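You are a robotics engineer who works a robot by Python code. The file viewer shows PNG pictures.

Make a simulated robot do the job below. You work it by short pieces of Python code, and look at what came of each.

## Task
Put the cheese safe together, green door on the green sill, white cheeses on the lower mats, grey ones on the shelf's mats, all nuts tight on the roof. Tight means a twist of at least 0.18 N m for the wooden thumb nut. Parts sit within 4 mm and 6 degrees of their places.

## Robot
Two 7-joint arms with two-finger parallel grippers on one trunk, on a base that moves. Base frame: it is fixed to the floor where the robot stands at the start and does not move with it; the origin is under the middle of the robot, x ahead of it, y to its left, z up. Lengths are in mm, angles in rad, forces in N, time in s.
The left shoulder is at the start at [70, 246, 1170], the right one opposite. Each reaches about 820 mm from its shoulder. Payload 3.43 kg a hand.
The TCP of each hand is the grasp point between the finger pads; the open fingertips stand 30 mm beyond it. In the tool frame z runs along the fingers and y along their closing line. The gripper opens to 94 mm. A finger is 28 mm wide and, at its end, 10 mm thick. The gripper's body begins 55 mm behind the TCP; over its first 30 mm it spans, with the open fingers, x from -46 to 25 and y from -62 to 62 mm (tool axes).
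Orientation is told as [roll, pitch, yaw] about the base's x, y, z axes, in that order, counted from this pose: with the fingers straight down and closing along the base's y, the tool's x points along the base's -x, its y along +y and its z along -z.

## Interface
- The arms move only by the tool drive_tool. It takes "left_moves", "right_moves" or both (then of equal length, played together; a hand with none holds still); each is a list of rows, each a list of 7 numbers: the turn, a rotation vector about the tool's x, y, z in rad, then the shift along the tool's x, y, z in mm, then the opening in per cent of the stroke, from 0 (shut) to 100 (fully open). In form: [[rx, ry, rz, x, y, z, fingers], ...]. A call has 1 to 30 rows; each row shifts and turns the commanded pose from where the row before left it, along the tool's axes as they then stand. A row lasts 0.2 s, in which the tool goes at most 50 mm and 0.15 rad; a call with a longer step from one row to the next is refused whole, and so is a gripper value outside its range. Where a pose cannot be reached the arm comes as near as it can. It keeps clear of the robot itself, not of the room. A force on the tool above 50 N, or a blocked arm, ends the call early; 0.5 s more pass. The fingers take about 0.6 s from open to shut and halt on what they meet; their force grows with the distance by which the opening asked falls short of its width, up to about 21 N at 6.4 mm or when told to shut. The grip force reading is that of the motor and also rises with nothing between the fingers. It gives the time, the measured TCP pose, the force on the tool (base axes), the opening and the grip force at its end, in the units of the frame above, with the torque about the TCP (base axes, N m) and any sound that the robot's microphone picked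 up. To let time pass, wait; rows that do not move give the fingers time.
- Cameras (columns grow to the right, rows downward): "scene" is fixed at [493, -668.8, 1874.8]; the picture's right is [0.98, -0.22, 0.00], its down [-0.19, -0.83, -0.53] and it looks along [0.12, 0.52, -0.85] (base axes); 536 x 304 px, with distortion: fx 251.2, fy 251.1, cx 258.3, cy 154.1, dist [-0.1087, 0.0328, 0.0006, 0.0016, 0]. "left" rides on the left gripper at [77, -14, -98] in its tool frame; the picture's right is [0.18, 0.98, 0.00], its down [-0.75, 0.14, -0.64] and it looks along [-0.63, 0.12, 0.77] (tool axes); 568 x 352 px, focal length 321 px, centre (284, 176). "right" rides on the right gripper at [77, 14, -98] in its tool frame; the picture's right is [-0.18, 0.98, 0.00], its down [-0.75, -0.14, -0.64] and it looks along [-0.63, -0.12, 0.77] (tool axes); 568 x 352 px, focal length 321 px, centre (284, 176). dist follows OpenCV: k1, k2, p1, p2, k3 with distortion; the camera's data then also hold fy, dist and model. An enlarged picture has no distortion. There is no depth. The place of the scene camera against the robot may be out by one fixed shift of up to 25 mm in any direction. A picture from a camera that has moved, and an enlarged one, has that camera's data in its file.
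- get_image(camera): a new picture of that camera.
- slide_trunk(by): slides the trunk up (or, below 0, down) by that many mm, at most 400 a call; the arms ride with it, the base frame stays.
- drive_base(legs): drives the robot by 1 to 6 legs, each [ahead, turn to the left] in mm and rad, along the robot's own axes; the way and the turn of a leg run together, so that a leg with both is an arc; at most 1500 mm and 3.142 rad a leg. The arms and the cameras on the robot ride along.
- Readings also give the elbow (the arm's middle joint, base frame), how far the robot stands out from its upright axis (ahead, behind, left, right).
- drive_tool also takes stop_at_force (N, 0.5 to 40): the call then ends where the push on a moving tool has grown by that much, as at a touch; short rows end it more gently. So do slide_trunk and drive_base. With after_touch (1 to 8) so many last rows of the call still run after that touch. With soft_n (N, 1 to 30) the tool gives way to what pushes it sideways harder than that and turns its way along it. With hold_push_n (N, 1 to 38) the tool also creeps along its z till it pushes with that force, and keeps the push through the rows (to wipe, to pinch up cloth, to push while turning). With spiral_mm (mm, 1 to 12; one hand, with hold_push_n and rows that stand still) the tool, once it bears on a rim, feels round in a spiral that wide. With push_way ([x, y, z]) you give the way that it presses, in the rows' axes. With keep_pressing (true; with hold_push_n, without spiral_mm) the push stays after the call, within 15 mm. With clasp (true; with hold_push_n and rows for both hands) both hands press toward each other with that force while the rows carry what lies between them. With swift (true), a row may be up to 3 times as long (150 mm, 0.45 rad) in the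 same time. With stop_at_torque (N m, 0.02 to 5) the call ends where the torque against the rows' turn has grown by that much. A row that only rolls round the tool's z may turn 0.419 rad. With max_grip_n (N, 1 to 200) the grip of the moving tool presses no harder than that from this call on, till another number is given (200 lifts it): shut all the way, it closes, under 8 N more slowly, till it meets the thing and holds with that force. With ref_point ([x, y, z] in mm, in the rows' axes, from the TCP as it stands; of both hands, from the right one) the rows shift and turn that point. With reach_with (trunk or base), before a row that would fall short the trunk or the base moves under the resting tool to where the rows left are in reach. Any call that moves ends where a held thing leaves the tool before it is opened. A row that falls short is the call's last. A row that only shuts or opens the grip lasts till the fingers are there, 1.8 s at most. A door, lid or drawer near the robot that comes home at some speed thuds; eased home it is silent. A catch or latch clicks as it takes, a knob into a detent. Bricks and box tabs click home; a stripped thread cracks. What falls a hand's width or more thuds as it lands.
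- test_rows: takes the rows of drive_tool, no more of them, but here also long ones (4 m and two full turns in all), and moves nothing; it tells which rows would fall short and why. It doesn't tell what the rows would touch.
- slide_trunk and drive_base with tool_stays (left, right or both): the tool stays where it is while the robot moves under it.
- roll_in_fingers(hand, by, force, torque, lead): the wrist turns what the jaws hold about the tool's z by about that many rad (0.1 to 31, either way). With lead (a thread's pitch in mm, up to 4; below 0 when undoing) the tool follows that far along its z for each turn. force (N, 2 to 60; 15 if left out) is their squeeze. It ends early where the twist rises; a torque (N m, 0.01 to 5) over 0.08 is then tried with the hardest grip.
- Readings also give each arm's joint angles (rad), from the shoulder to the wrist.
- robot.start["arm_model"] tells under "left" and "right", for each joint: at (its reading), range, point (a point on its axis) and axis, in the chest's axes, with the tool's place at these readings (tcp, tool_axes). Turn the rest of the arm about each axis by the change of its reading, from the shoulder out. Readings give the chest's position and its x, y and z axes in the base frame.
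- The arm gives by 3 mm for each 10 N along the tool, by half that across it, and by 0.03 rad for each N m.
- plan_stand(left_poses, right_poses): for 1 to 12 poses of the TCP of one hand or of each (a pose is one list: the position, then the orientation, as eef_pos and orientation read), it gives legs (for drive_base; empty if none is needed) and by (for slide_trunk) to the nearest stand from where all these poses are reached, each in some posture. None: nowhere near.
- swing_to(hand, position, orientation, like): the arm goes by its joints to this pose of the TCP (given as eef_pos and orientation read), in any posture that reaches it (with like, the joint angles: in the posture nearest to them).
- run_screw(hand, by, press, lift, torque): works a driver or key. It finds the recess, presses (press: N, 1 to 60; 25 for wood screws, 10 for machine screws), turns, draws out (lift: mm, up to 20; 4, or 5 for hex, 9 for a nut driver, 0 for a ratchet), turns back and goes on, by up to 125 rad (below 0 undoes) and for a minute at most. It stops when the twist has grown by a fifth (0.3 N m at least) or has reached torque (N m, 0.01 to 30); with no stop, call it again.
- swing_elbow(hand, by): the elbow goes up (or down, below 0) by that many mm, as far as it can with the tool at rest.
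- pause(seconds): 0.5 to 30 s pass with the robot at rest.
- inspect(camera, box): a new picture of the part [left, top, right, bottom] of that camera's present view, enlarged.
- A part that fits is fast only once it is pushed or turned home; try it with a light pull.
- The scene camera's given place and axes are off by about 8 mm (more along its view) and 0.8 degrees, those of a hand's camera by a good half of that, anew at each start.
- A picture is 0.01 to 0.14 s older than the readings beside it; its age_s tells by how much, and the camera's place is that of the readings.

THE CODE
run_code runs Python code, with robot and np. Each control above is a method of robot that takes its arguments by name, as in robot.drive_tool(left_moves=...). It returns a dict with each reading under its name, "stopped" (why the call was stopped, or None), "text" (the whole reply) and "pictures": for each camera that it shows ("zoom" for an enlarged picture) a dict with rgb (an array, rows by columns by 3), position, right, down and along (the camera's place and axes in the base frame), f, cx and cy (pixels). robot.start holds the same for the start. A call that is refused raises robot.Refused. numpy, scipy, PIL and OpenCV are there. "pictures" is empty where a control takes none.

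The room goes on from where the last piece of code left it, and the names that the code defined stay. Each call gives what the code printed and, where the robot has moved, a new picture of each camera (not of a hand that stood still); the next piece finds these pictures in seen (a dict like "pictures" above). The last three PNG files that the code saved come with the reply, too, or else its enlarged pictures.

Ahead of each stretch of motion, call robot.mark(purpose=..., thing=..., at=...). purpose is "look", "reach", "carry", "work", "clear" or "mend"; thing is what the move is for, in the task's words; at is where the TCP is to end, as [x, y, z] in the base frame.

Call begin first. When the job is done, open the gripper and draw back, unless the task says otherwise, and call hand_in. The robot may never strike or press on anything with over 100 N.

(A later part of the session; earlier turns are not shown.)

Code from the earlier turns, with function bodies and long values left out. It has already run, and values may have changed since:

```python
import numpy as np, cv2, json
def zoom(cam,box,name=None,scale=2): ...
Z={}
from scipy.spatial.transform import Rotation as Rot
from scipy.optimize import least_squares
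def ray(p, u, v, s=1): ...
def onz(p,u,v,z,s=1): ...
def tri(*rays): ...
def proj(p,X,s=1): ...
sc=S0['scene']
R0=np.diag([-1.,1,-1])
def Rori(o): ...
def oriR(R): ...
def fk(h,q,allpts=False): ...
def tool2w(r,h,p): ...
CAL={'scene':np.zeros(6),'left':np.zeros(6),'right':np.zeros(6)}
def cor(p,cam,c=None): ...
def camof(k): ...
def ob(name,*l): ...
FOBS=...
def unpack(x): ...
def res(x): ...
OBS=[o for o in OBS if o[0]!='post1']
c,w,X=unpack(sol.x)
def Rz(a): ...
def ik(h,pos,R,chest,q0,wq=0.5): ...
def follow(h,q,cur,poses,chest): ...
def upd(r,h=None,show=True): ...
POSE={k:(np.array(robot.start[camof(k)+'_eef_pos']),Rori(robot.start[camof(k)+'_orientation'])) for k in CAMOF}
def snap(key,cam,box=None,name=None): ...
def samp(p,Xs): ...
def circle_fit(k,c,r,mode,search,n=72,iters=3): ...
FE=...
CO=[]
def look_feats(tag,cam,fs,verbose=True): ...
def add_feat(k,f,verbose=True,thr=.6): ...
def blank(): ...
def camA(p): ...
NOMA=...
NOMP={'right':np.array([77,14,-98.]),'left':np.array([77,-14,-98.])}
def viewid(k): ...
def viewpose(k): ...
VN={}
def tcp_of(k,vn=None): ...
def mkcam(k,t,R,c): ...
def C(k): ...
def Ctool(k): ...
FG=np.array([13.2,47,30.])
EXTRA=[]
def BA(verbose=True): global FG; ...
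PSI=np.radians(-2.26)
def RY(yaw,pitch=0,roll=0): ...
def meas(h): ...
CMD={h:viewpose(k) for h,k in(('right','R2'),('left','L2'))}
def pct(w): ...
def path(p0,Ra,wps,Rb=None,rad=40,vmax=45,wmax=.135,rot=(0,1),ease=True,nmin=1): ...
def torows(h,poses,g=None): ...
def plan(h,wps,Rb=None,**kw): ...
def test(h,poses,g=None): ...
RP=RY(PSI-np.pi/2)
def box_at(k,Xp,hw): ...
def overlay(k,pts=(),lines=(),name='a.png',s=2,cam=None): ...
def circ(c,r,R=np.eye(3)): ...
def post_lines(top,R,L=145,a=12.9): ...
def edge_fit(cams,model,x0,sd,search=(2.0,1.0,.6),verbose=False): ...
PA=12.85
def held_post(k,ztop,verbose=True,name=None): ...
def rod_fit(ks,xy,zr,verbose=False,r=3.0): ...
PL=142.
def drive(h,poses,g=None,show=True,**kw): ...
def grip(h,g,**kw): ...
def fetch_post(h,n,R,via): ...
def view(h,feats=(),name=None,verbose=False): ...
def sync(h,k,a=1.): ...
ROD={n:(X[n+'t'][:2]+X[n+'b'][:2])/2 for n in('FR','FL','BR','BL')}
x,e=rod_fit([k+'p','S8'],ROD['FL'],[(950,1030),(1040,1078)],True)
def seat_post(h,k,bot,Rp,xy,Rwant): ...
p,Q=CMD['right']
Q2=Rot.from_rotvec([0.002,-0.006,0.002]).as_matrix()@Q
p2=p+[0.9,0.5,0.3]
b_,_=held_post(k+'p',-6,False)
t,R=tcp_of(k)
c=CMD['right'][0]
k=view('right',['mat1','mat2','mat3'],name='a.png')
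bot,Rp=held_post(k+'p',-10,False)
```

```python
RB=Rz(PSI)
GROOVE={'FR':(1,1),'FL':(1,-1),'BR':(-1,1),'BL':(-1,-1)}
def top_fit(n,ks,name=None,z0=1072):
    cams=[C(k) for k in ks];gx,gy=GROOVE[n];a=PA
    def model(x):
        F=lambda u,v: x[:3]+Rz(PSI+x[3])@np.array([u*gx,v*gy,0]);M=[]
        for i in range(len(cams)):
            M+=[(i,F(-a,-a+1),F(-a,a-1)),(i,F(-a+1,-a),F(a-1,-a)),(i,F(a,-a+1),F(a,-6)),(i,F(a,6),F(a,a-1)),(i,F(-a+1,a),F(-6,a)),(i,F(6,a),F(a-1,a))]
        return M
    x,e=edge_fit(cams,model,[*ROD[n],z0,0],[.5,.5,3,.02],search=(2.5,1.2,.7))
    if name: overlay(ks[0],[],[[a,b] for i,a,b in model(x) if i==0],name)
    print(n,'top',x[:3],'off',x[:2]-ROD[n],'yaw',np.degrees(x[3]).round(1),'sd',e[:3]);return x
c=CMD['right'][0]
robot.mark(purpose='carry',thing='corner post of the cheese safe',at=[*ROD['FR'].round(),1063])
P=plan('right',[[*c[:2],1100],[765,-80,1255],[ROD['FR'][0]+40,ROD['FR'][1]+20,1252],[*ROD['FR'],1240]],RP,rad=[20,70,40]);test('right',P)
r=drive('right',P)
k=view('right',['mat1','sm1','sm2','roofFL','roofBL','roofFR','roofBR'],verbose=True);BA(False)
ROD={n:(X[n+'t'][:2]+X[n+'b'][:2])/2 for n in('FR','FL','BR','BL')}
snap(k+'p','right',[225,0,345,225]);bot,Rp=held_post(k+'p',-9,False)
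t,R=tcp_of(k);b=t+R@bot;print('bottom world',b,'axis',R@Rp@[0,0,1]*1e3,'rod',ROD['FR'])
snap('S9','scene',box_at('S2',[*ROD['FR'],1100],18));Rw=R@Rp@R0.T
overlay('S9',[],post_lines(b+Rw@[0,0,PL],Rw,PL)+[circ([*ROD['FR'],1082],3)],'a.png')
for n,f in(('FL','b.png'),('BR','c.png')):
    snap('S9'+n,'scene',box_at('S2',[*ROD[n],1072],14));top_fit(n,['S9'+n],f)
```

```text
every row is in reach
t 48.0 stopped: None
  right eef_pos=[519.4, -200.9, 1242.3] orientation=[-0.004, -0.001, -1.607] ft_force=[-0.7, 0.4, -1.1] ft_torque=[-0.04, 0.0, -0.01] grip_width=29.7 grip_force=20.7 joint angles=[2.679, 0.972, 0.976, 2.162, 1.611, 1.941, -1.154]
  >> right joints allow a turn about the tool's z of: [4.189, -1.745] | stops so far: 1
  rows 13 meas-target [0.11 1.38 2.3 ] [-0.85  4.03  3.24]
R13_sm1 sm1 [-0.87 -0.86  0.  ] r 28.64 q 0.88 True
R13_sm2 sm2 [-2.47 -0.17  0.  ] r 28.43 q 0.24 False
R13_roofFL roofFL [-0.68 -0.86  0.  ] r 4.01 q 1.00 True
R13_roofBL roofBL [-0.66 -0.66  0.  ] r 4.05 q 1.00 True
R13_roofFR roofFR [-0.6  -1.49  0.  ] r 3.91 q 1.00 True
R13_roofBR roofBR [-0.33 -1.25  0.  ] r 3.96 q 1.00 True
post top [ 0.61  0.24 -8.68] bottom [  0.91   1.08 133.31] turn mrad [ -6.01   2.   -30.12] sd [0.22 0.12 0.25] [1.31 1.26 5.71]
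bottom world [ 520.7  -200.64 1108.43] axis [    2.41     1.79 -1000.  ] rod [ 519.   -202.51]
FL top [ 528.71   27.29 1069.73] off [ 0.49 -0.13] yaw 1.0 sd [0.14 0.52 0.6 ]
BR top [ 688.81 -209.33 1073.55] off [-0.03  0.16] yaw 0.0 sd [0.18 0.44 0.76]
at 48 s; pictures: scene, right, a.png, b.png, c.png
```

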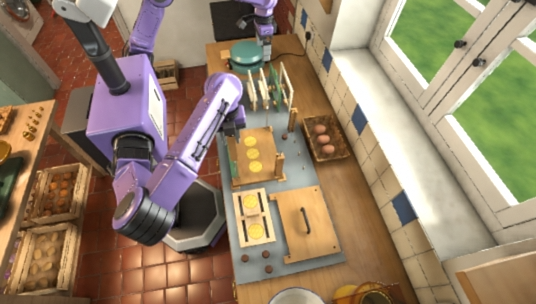

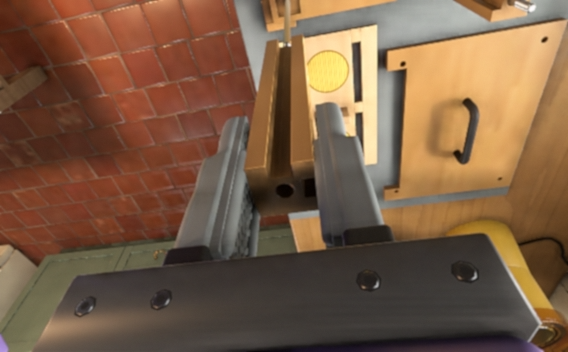

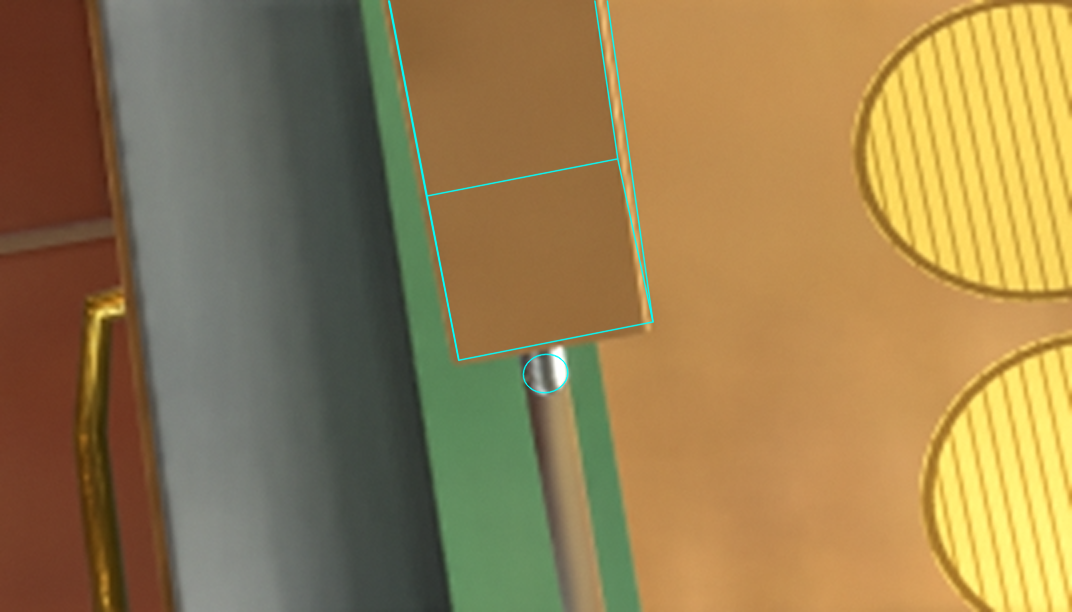

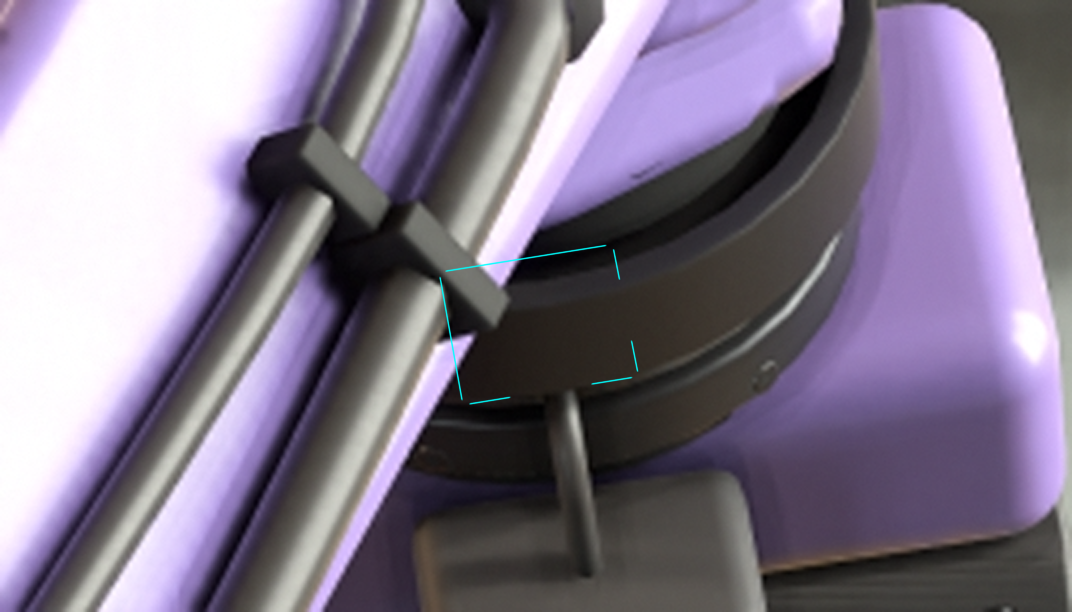

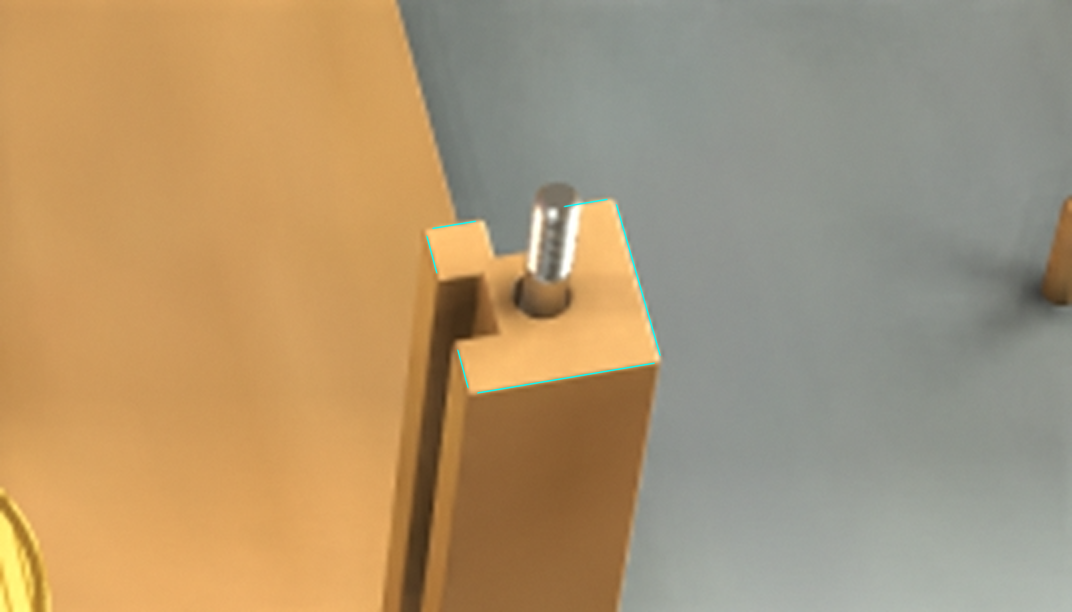

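```python
def held_post(k,ztop,verbose=False,name=None):
    cam=Ctool(k)
    def pose(x): return x[:3],Rot.from_rotvec(x[3:6]).as_matrix()
    def model(x):
        t,R=pose(x);F=lambda a,b,c:t+R@np.array([a,b,c],float);a=PA
        return [(0,F(a,-a,55),F(a,-a,PL-3)),(0,F(a,a,55),F(a,a,PL-3)),(0,F(a,-a+1,PL),F(a,-6,PL)),(0,F(a,6,PL),F(a,a-1,PL)),
                (0,F(-a,-a+1.5,0),F(-a,a-2.5,0)),(0,F(a,-a,1),F(a,-a,15)),(0,F(a,-a+1,0),F(a,-6,0)),(0,F(a,6,0),F(a,a-1,0))]
    x,e=edge_fit([cam],model,[0.5,0,ztop,-.004,0,0],[1,.3,.5,.005,.008,.002],verbose=verbose)
    t,R=pose(x);bot=t+R@[0,0,PL];print('post top',t,'bottom',bot,'turn mrad',x[3:]*1e3)
    if name: overlay(k,[],[[a,b] for _,a,b in model(x)],name,cam=cam)
    return bot,R
bot,Rp=held_post(k+'p',-8.7,True)
x,e=rod_fit([k+'p','S9'],ROD['FR'],[(1000,1070),(1030,1076)],True);print(x,e)
def seat_post(h,b,xy,dR=np.zeros(3),zb=925):
    """b: the foot's present place"""
    p,Q=CMD[h];Q2=Rot.from_rotvec(dR).as_matrix()@Q;sh=np.cross(dR,b-p)
    a=p+np.r_[np.array(xy)-b[:2],min(0,1103.5-b[2])]-sh*[1,1,0];e=np.r_[a[:2],p[2]+zb-b[2]]
    P=[(a,Q2),(a-[0,0,1],Q2)]+path(a-[0,0,1],Q2,[e],vmax=20,ease=False)
    return drive(h,P,stop_at_force=8)
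t,R=tcp_of(k);b=t+R@bot;print(b)
r=seat_post('right',np.r_[(b[:2]+[520.2,-201.3])/2,b[2]],(x[:2]+ROD['FR'])/2)
k=view('right',['mat1','mat2','mat3','sm1','roofFL','roofBL']);t,R=tcp_of(k);print('post bottom',t+R@bot)
snap(k+'f','right',box_at(k,[*ROD['FR'],940],60),'a.png');
```

```text
edges [(0, 17, 0.8), (1, 16, -0.5), (2, 4, -0.6), (3, 4, 0.0), (4, 16, -0.3), (5, 7, -0.1), (6, 3, 0.2), (7, 5, -3.8)]
post top [-0.08 -0.22 -8.13] bottom [  0.95   0.76 133.86] turn mrad [-6.9   7.25 -1.82]
edges [(0, 4, 0.1), (1, 7, -0.1), (2, 16, -0.0), (3, 16, 0.0)]
[ 518.93 -202.59    3.02] [0.05 0.5  0.04]
[ 520.38 -200.58 1107.89]
t 56.2 stopped: stopped in row 11 (right hand): the force on the tool changed by as much as was asked; the commanded pose now lies on the row's line, as far along as the tool got
  right eef_pos=[518.3, -203.3, 1065.9] orientation=[-0.002, 0.0, -1.608] ft_force=[3.1, -0.4, 1.6] ft_torque=[-0.04, 0.03, 0.0] grip_width=29.7 grip_force=20.8 joint angles=[2.349, 1.021, 0.789, 2.363, 1.356, 1.485, -0.813]
  >> right joints allow a turn about the tool's z of: [3.84, -2.094] | stops so far: 1 | stopped in row 11 (right hand): the force on the tool changed by as much as was asked; the commanded pose now lies on the row's line, as far along as the tool got
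  rows 11 meas-target [0.34 0.58 8.79] [0.08 2.   2.24]
post bottom [ 519.07 -202.15  931.58]
at 56 s; pictures: scene, right, a.png
```

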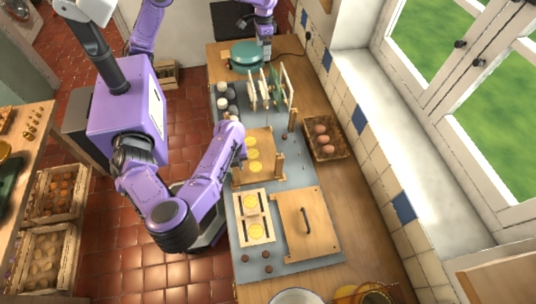

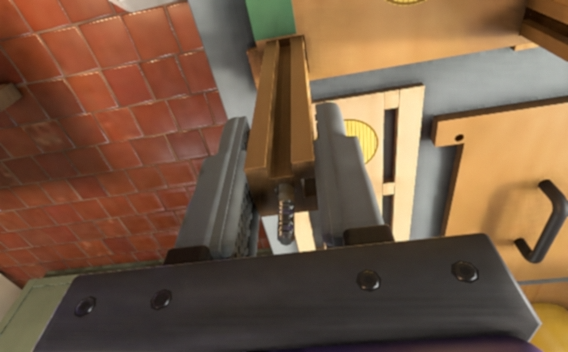

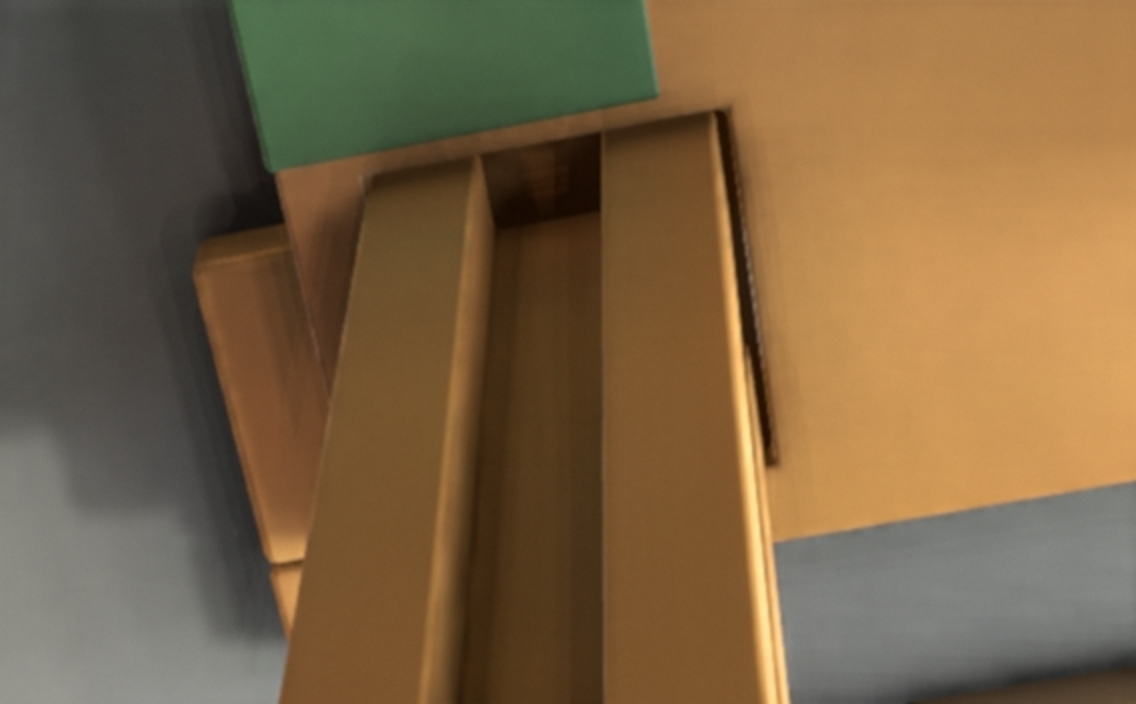

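```python
robot.mark(purpose='clear',thing='corner post of the cheese safe',at=[520,-300,1150])
grip('right',pct(56),show=False)
c=CMD['right'][0]
r=drive('right',plan('right',[[c[0],c[1],1155],[520,-300,1155]],RP,rad=22),show=False)
k=view('right',['sm1','sm2','roofFL','roofBL','roofFR','roofBR'])
for n in('FL','FR','BR'):
    snap('S10'+n,'scene',box_at('S2',[*ROD[n],1072],14));top_fit(n,['S10'+n],'a.png' if n=='FL' else None)
EPOCH={viewid(k):(0 if k in('r1','R1','l1','L1') else 1) for k in list(POSE)}
for kk in('r1','R1','l1','L1'): EPOCH[viewid(kk)]=0
robot.mark(purpose='reach',thing='corner post of the cheese safe',at=[743,72,1263])
r=upd(robot.drive_base(legs=[[0,-0.2]]))
print(r['robot x, y, heading'],r['chest position'],r['chest axes'])
```

```text
FL top [ 527.63   27.4  1068.48] off [-0.59 -0.02] yaw 0.2 sd [0.05 0.49 0.61]
FR top [ 519.   -202.53 1072.77] off [ 0.   -0.03] yaw -0.1 sd [0.16 0.48 0.89]
BR top [ 688.75 -209.23 1073.23] off [-0.08  0.27] yaw -0.0 sd [0.2  0.48 0.83]
t 60.5 stopped: None
  left eef_pos=[743.5, 72.3, 1262.7] orientation=[0.0, 0.001, -0.203] ft_force=[0.5, -0.6, -0.2] ft_torque=[-0.03, 0.0, 0.03] grip_width=94.0 grip_force=0.0 joint angles=[2.648, 0.044, 0.225, 1.304, 0.34, -1.63, 0.698]
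  right eef_pos=[452.6, -364.5, 1154.0] orientation=[0.0, -0.001, -1.809] ft_force=[-0.1, 0.3, -0.7] ft_torque=[-0.03, 0.01, 0.02] grip_width=56.0 grip_force=0.0 joint angles=[2.665, 1.395, 0.752, 2.297, 1.18, 2.047, -1.379]
  >> stops so far: 1
[157.2, -1.3, -0.207] [157.3, 0.4, 1251.7] [[0.9796, -0.2008, -0.0003], [0.2008, 0.9796, -0.0005], [0.0004, 0.0004, 1.0]]
at 60 s; pictures: scene, right, left, a.png
```

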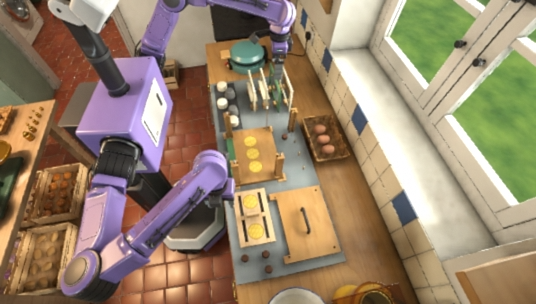

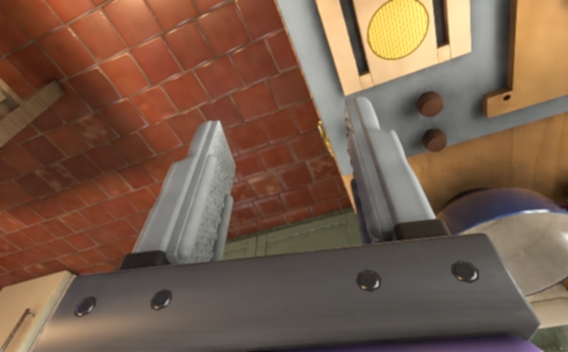

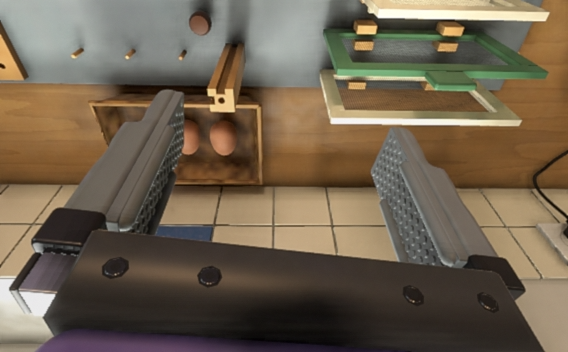

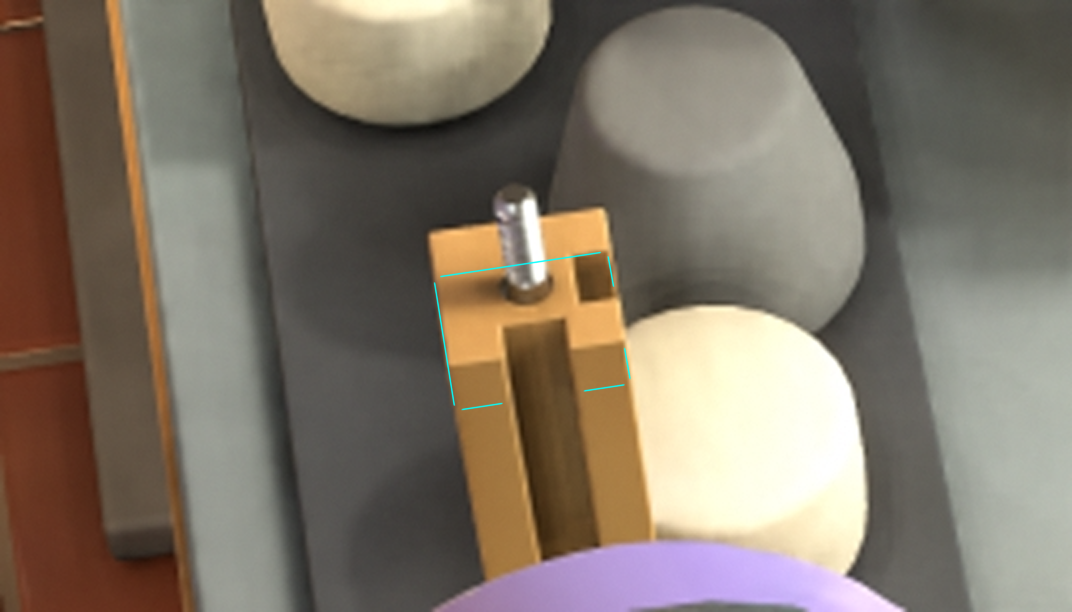

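```python
for n,z0 in(('FL',1077),('FR',1073),('BR',1073)):
    snap('S11'+n,'scene',box_at('S2',[*ROD[n],1075],10));top_fit(n,['S11'+n],{'FL':'a.png','FR':'b.png'}.get(n),z0)
snap('S11f','scene',box_at('S2',[*ROD['FL'],938],10),'c.png');
```

```text
FL top [ 527.98   27.16 1078.32] off [-0.24 -0.26] yaw -0.4 sd [0.05 0.56 0.64]
FR top [ 518.57 -202.95 1074.45] off [-0.43 -0.44] yaw -0.0 sd [0.05 0.63 1.07]
BR top [ 688.7  -209.3  1073.43] off [-0.13  0.2 ] yaw -0.0 sd [0.19 0.45 0.78]
at 60 s; pictures: a.png, b.png, c.png
```

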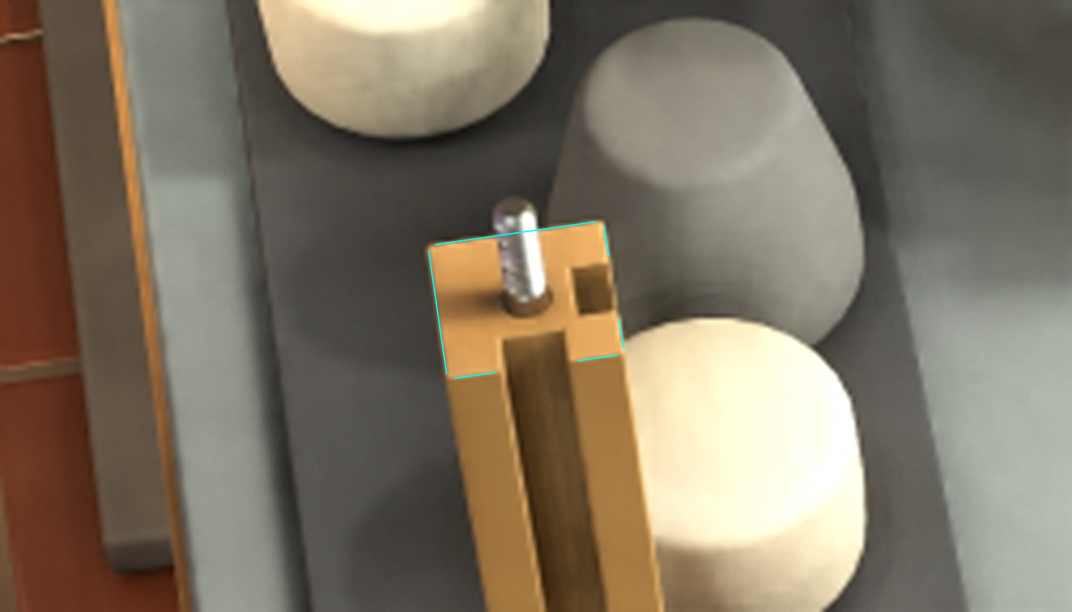

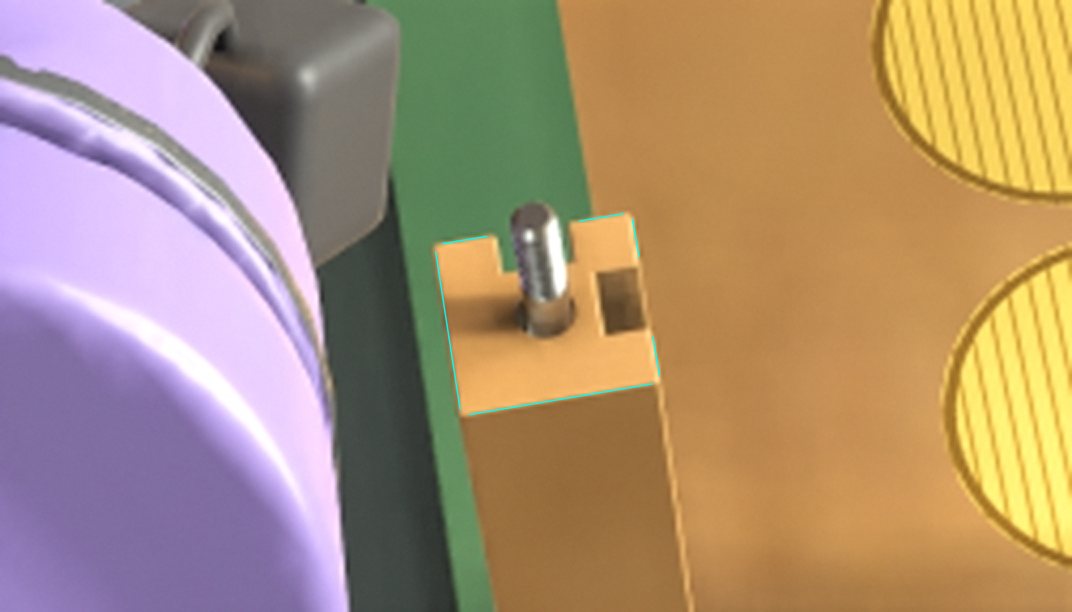

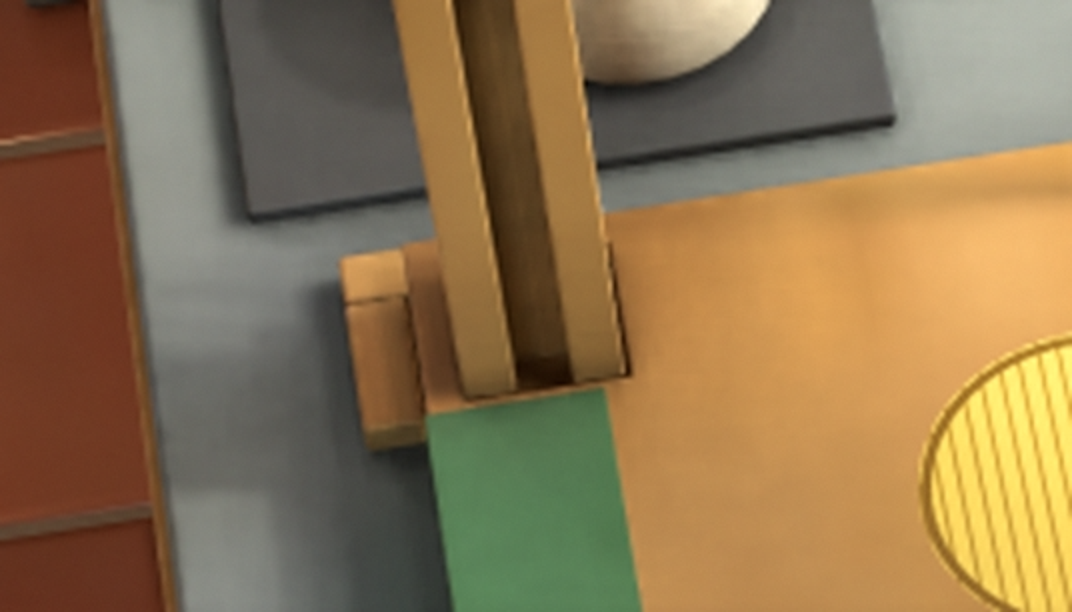

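```python
CUR=[2]
def BA(verbose=True):
    global FG,ROD
    obs=[(n,k,(u+.5)/2-.5,(v+.5)/2-.5,.8,0) for n,k,u,v in OBS if n not in FE]+[(n,k,u,v,0,.15) for n,k,u,v in CO]
    nm=sorted({o[0] for o in obs});ix={n:i for i,n in enumerate(nm)}
    ks=sorted({o[1] for o in obs}|{o[0] for o in FOBS})
    vs=sorted({viewid(k) for k in ks if camof(k)!='scene'});vi={v:i for i,v in enumerate(vs)}
    rep={viewid(k):k for k in ks};VP={v:viewpose(rep[v]) for v in vs}
    ov=np.array([vi.get(viewid(o[1]),len(vs)) for o in obs]);op=np.array([ix[o[0]] for o in obs])
    xy=np.array([[(o[2]-Z[o[1]]['cx'])/Z[o[1]]['f'],(o[3]-Z[o[1]]['cy'])/Z[o[1]]['f']] for o in obs])
    sg=np.array([o[4]/Z[o[1]]['f'] if o[4] else max(o[5]/np.linalg.norm(X[o[0]]-Z[o[1]]['position']),(.3 if Z[o[1]]['f']<330 else .12)/320) for o in obs])
    ep=np.array([EPOCH.get(v,CUR[0]) for v in vs]);ne=CUR[0];n1=21+3*ne;n0=n1+6*len(vs)
    T0=np.array([VP[v][0] for v in vs]);RR0=np.array([VP[v][1] for v in vs]);hs=[v[0] for v in vs]
    NA=np.array([NOMA[h] for h in hs]);NP=np.array([NOMP[h] for h in hs]);isl=np.array([h=='left' for h in hs]);As=camA(sc)
    piv=np.array([157,0,0.])
    def un(x): return {'scene':x[:6],'left':x[6:12],'right':x[12:18]},x[18:21],x[21:n1].reshape(-1,3),x[n1:n0].reshape(-1,6),x[n0:].reshape(-1,3)
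    def poses(od,vn):
        cum=np.r_[np.cumsum(od[::-1],0)[::-1],np.zeros((1,3))][ep]
        Re=Rot.from_rotvec(np.c_[0*ep,0*ep,cum[:,2]]).as_matrix()
        return np.einsum('nij,nj->ni',Re,T0+vn[:,:3]-piv)+piv+np.c_[cum[:,:2],0*ep],Re@Rot.from_rotvec(vn[:,3:]).as_matrix()@RR0
    def f(x):
        c,fg,od,vn,P=un(x);T,R=poses(od,vn);A=R@NA;cc=np.where(isl[:,None],c['left'],c['right'])
        Cp=np.r_[T+np.einsum('nij,nj->ni',R,NP)+np.einsum('nij,nj->ni',A,cc[:,:3]),[sc['position']+As@c['scene'][:3]]]
        CA=np.r_[A@Rot.from_rotvec(cc[:,3:]).as_matrix(),[As@Rot.from_rotvec(c['scene'][3:]).as_matrix()]]
        d=np.einsum('nij,ni->nj',CA[ov],P[op]-Cp[ov]);r=list(((d[:,:2]/d[:,2:]-xy)/sg[:,None]).ravel())
        for k,h,sx,sy,o,u,v in FOBS:
            i=vi[viewid('r1' if h=='right' else 'l1')];W=T[i]+R[i]@np.array([sx*(14 if o else fg[0]),sy*(fg[1]+7*o),fg[2]])
            j=len(vs) if o else i;d=CA[j].T@(W-Cp[j]);p=Z[k]
            r+=list((np.array([p['f']*d[0]/d[2]+p['cx'],p['f']*d[1]/d[2]+p['cy']])*2+.5-[u,v])/(7 if o else 3))
        r+=list(c['scene']/[15,15,15,.01,.01,.01])+list(c['left']/[4,4,4,.008,.008,.008])+list(c['right']/[4,4,4,.008,.008,.008])
        r+=list((fg-[13.5,47.3,30])/[1,.7,.7])+list((od/[1,1,.002]).ravel())+list((vn/[.45,.45,.45,.0008,.0008,.0008]).ravel())
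        Y={n:P[ix[n]] for n in nm}
        for n in('FR','FL','BR','BL'):
            r+=list((Y[n+'b']-Y[n+'t'])[:2]/0.2);r+=[(Y[n+'b'][2]-Y['FRb'][2])/.3,(Y[n+'t'][2]-Y['FRt'][2])/.2]
        r+=list((Y['FRb']+Y['BLb']-Y['FLb']-Y['BRb'])/.1)+[(Y['FLb']-Y['FRb'])@(Y['BRb']-Y['FRb'])/200/.1]
        r+=list(((Y['FRb']+Y['BLb'])/2-Y['mat2'])[:2]/.15)
        r+=list((Y['roofFR']+Y['roofBL']-Y['roofFL']-Y['roofBR'])/.1)
        for a,b in(('FL','FR'),('FR','BR')): r+=[(np.linalg.norm(Y['roof'+a]-Y['roof'+b])-np.linalg.norm(Y[a+'b']-Y[b+'b']))/.1]
        for g,s in((['mat1','mat2','mat3'],.05),(['sill_r','sill_l'],.3),(['slate_br','slate_bl','slate_fr'],.3),(['sm1','sm2'],.05),(['shelf_fl','shelf_fr','shelf_bl','shelf_br'],.3),(['roofFL','roofFR','roofBL'],.05),(['p1_tl','p2_tl','p2_tr'],.3),(['post1','post2','post3','post4'],.05)):
            r+=[(Y[n][2]-Y[g[0]][2])/s for n in g[1:]]
        for e in EXTRA: r+=list(e(Y))
        return np.array(r)
    x0=np.r_[CAL['scene'],CAL['left'],CAL['right'],FG,np.zeros(3*ne+6*len(vs)),np.concatenate([X[n] for n in nm])]
    so=least_squares(f,x0,loss='soft_l1',x_scale='jac',max_nfev=25)
    c,FG,od,vn,P=un(so.x);T,R=poses(od,vn)
    for h in c: CAL[h]=c[h].copy()
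    for i,v in enumerate(vs): VN[v]=np.r_[T[i]-T0[i],Rot.from_matrix(R[i]@RR0[i].T).as_rotvec()]
    for n in nm: X[n]=P[ix[n]].copy()
    for n in FE: FE[n]=(X[n].copy(),)+FE[n][1:]
    ROD={n:(X[n+'t'][:2]+X[n+'b'][:2])/2 for n in('FR','FL','BR','BL')}
    rr=so.fun[:2*len(obs)].reshape(-1,2);bad=[(obs[i][:2],rr[i].round(1).tolist()) for i in range(len(obs)) if np.abs(rr[i]).max()>3]
    if bad: print('bad',bad)
    if verbose:
        sd=np.sqrt(np.diag(np.linalg.pinv(so.jac.T@so.jac)))
        for i,h in enumerate(c): print(h,c[h][:3],np.degrees(c[h][3:]),'sd',sd[6*i:6*i+3])
        print('odo',(od*[1,1,1e3]).round(2).tolist(),'rms %.2f'%np.sqrt(np.mean(so.fun**2)),'rods',ROD,'mat2',X['mat2'],sd[n0+3*ix['mat2']:][:3],'post1',X['post1'])
        print('psi',np.degrees(np.arctan2(*(ROD['FL']-ROD['FR'])*[-1,1])).round(2),'mats',np.degrees(np.arctan2(*(X['mat3']-X['mat1'])[:2]*[-1,1])).round(2))
kl=view('left',['post1','roofBL'],verbose=True);kr=view('right',['sm2','roofFR','roofBR'],verbose=True)
BA()
for h,k in(('left',kl),('right',kr)): CMD[h]=tcp_of(k)
snap(kl+'pan','left',[310,0,560,135],'a.png');snap('S12pan','scene',[262,58,302,118],'b.png');print(kl)
```

```text
L16_post1 post1 [-0.38  0.16  0.  ] r 3.78 q 1.00 True
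L16_roofBL roofBL [ 0.7  -1.08  0.  ] r 4.03 q 0.67 True
R17_sm2 sm2 [1.01 0.18 0.  ] r 28.67 q 0.85 True
R17_roofFR roofFR [ 1.32 -0.05  0.  ] r 3.99 q 1.00 True
bad [(('roofFR', 'R15_roofFR'), [11.9, 0.5])]
scene [ 7.69 -1.01 16.66] [-0.08  0.09  0.37] sd [1.86 1.66 1.13]
left [-2.65 -3.22 -5.07] [-0.17  0.43  0.41] sd [0.35 0.58 0.94]
right [ 1.41 -3.73 -4.1 ] [-0.18 -0.6  -0.32] sd [0.23 0.51 0.78]
odo [[0.46, -0.3, 0.23], [-0.17, -0.18, 0.98]] rms 0.75 rods {'FR': array([ 519.2 , -202.38]), 'FL': array([527.98,  27.38]), 'BR': array([ 688.93, -209.04]), 'BL': array([697.89,  20.68])} mat2 [608.44 -90.82 933.56] [0.47 0.45 0.92] post1 [ 812.5     6.58 1055.3 ]
psi -2.19 mats -2.17
L16
at 60 s; pictures: a.png, b.png
```

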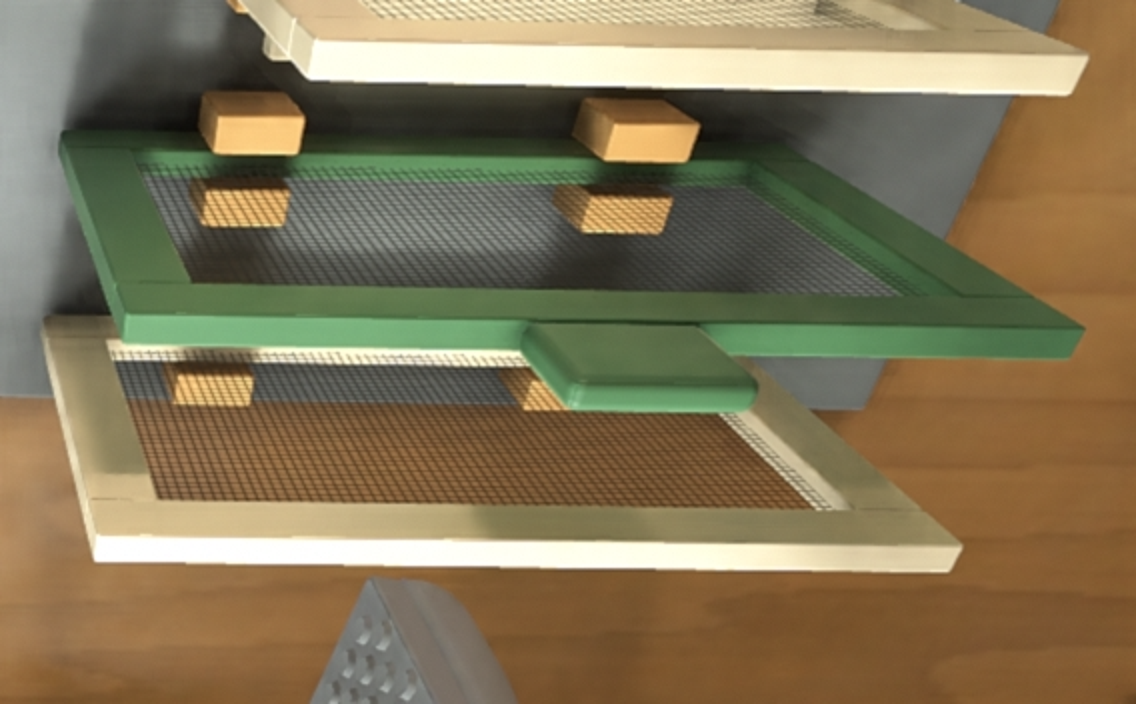

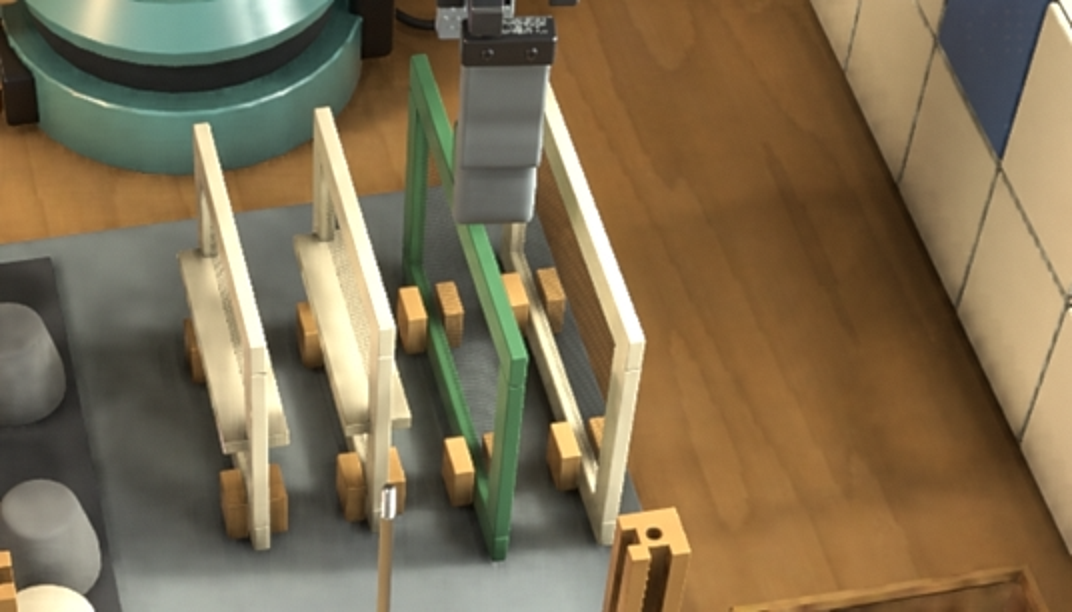

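```python
CO=[o for o in CO if o[1]!='R15_roofFR'];BA(False);PSI=np.radians(-2.2);RB=Rz(PSI)
import itertools
def box_edges(cams,c,R,hd,skip=(),trim=1.5,only=None):
    M=[]
    for ci,p in enumerate(cams):
        e=R.T@(p['position']-c)
        for ax in range(3):
            o=[i for i in range(3) if i!=ax]
            for s0,s1 in itertools.product((1,-1),(1,-1)):
                if (ax,s0,s1) in skip: continue
                key=(ci,ax,s0,s1)
                if only is not None:
                    if key not in only: continue
                elif not(s0*e[o[0]]>hd[o[0]]+3 or s1*e[o[1]]>hd[o[1]]+3): continue
                a=np.zeros(3);a[o[0]]=s0*hd[o[0]];a[o[1]]=s1*hd[o[1]];b=a.copy();a[ax]=-hd[ax]+trim;b[ax]=hd[ax]-trim
                M.append((ci,c+R@a,c+R@b,key))
    return M
def fit_box(cams,fn,x0,sd,skip=(),search=(2.5,1.3,.7),verbose=False):
    only={m[3] for m in box_edges(cams,*fn(np.array(x0,float)),skip)}
    model=lambda x:[m[:3] for m in box_edges(cams,*fn(x),skip,only=only)]
    x,e=edge_fit(cams,model,x0,sd,search,verbose);return x,e,model(x)
PAN={}
for nm,x0,ks in(('back',[843,229,1050,0,0,210,137,8],['pan2','L16pan']),('door',[789,230.5,1050,0,0,210,137,8],['pan2','L16pan','l1']),('s2',[734.5,233,1050,0,0,152,137,8],['pan2','L16pan','l1']),('s1',[675.5,235,1050,0,0,152,137,8],['pan2','l1'])):
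    def fn(x):
        R=Rz(PSI+x[3])@Rot.from_euler('y',x[4]).as_matrix();return x[:3]-R@[0,0,x[6]/2],R,np.array([x[7],x[5],x[6]])/2
    cams=[C(k) for k in ks]
    x,e,M=fit_box(cams,fn,x0,[2,2,2,.01,.02,2,2,.5]);PAN[nm]=x;print(nm,x[:3],x[3:5]*1e3,x[5:],'sd',e[:3],e[5:])
    if nm in('door','s1'): overlay(ks[1],[],[[a,b] for i,a,b in M if i==1],'a.png' if nm=='door' else 'b.png')
print('tab',tri(ray(C('L16pan'),575,397,2),ray(C('pan2'),479,176,2)),tri(ray(C('L16pan'),750,398,2),ray(C('pan2'),464,121,2)))
```

```text
back [ 845.76  229.57 1050.74] [-0.05  4.12] [213.58 137.08   7.48] sd [0.18 0.17 0.32] [0.27 0.59 0.13]
door [ 791.16  232.07 1050.15] [0.89 0.75] [213.69 138.45   7.02] sd [0.11 0.12 0.23] [0.2  0.38 0.12]
s2 [ 736.4   234.18 1049.88] [0.92 4.9 ] [154.31 137.89   7.33] sd [0.06 0.07 0.12] [0.12 0.41 0.08]
s1 [ 676.21  236.2  1049.82] [3.71 6.56] [153.58 135.93   7.35] sd [0.13 0.1  0.19] [0.2  0.35 0.15]
tab (array([ 791.04,  214.91, 1078.87]), [0.6026038872059875, 0.602603887205757]) (array([ 792.76,  251.27, 1079.83]), [0.43003517645680756, 0.43003517645708256])
at 60 s; pictures: a.png, b.png
```

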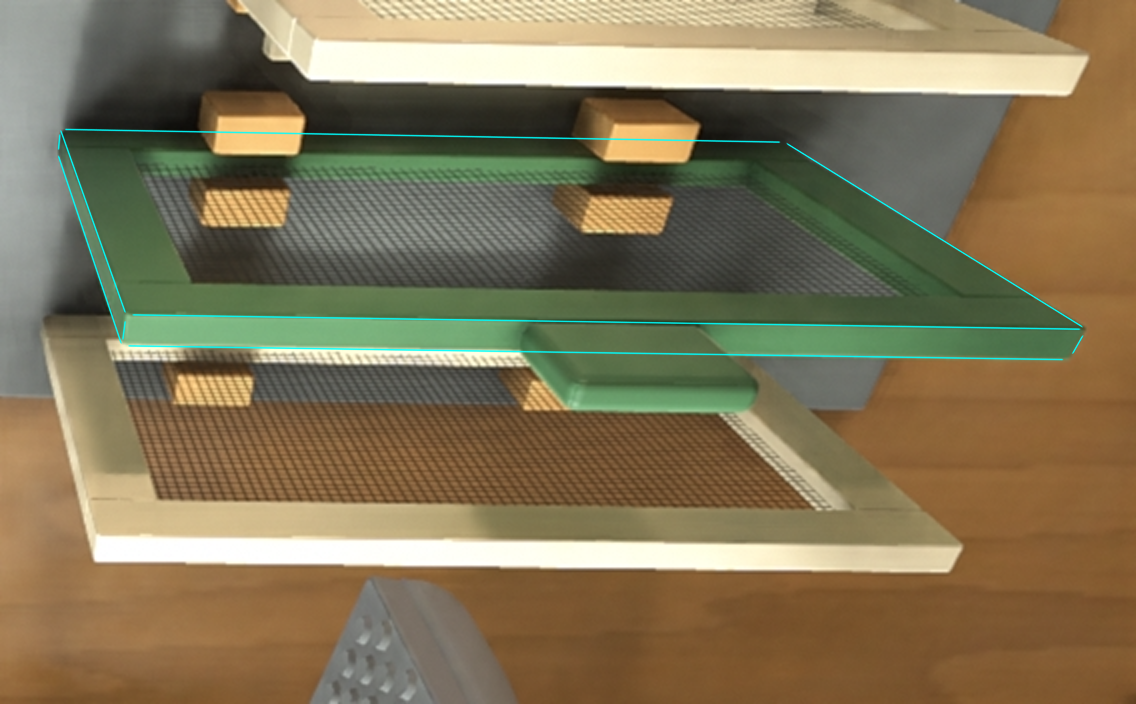

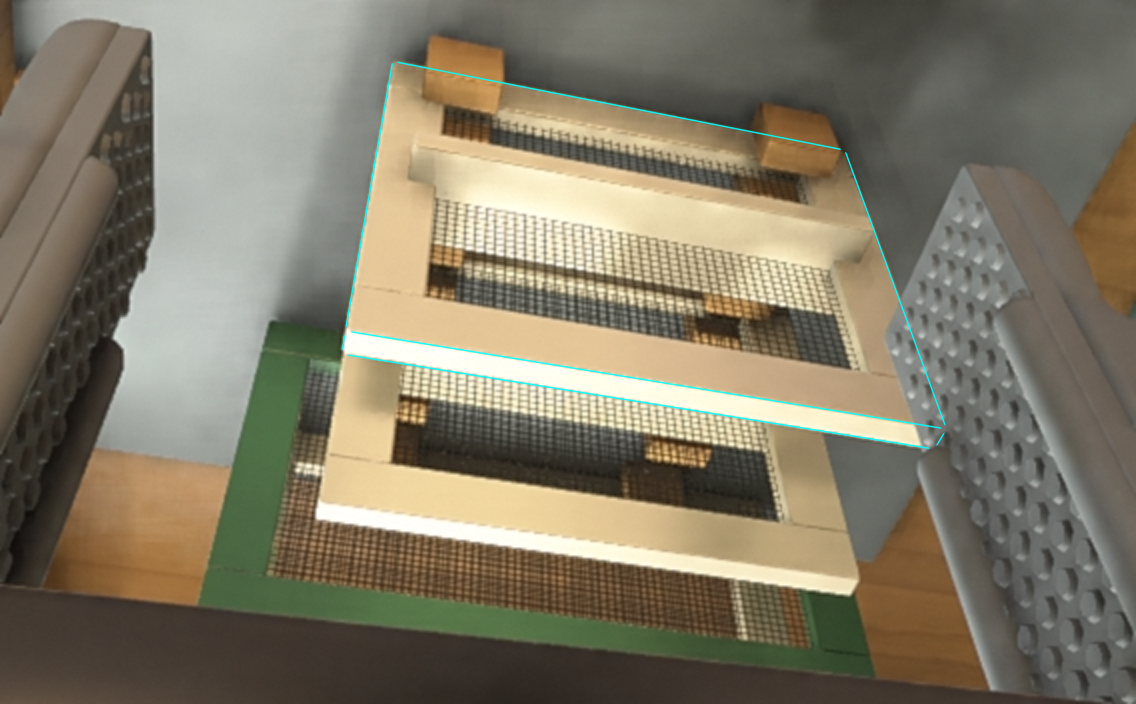

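```python
RL0=RY(PSI);RP=RY(PSI-np.pi/2)
def held_post(k,ztop,verbose=False,name=None):
    cam=Ctool(k);s=-1 if camof(k)=='right' else 1
    def pose(x): return x[:3],Rot.from_rotvec(x[3:6]).as_matrix()
    def model(x):
        t,R=pose(x);F=lambda a,b,c:t+R@np.array([a,-s*b,c],float);a=PA
        return [(0,F(a,-a,55),F(a,-a,PL-3)),(0,F(a,a,55),F(a,a,PL-3)),(0,F(a,-a+1,PL),F(a,-6,PL)),(0,F(a,6,PL),F(a,a-1,PL)),
                (0,F(-a,-a+1.5,0),F(-a,a-2.5,0)),(0,F(a,-a,1),F(a,-a,15)),(0,F(a,-a+1,0),F(a,-6,0)),(0,F(a,6,0),F(a,a-1,0))]
    x,e=edge_fit([cam],model,[0,0,ztop,0,0,0],[1,.4,.6,.006,.008,.002],verbose=verbose)
    t,R=pose(x);bot=t+R@[0,0,PL];print('post top',t,'bottom',bot,'turn mrad',x[3:]*1e3)
    if name: overlay(k,[],[[a,b] for _,a,b in model(x)],name,cam=cam)
    return bot,R
h='left'
robot.mark(purpose='reach',thing='corner post of the cheese safe',at=[*X['post1'][:2].round(),1046])
P=plan(h,[[*X['post1'][:2],1160],[*X['post1'][:2],1046]],RL0,rad=40,rot=(0,.6));test(h,P)
r=drive(h,P,np.clip(np.linspace(100,20,len(P)),pct(56),100));r=grip(h,0)
k=view(h);snap(k+'p',h,[225,25,345,225]);bot,Rp=held_post(k+'p',-9.3,True,name='a.png')
t,R=tcp_of(k);print(t+R@bot)
```

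```text
every row is in reach
t 62.5 stopped: None
  left eef_pos=[811.8, 5.9, 1045.3] orientation=[0.002, -0.002, -0.038] ft_force=[0.5, 0.1, 0.0] ft_torque=[-0.02, 0.0, -0.03] grip_width=56.3 grip_force=0.0 joint angles=[2.063, -0.133, 0.15, 0.958, 0.281, -1.3, 0.752]
  >> left joints allow a turn about the tool's z of: [4.189, -2.443] | stops so far: 1
  rows 8 meas-target [-0.71 -0.66 -0.7 ] [ 1.92 -2.07  0.4 ]
t 63.3 stopped: None
  left eef_pos=[811.9, 5.7, 1045.5] orientation=[0.002, -0.002, -0.038] ft_force=[0.7, 1.0, 0.9] ft_torque=[0.02, 0.03, 0.0] grip_width=29.7 grip_force=21.0 joint angles=[2.061, -0.133, 0.15, 0.955, 0.283, -1.302, 0.752]
  >> left joints allow a turn about the tool's z of: [4.189, -2.443] | stops so far: 1
  rows 1 meas-target [-0.61 -0.86 -0.5 ] [ 1.92 -2.07  0.4 ]
edges [(0, 20, -0.1), (1, 19, 0.3), (2, 2, -0.1), (3, 4, -0.1), (4, 18, 0.2), (5, 7, -0.0), (6, 5, -0.6), (7, 5, 0.1)]
post top [-0.72 -0.01 -8.65] bottom [ -0.29   0.66 133.35] turn mrad [-4.74  3.    0.85]
[812.78   6.   912.58]
at 63 s; pictures: scene, left, a.png
```

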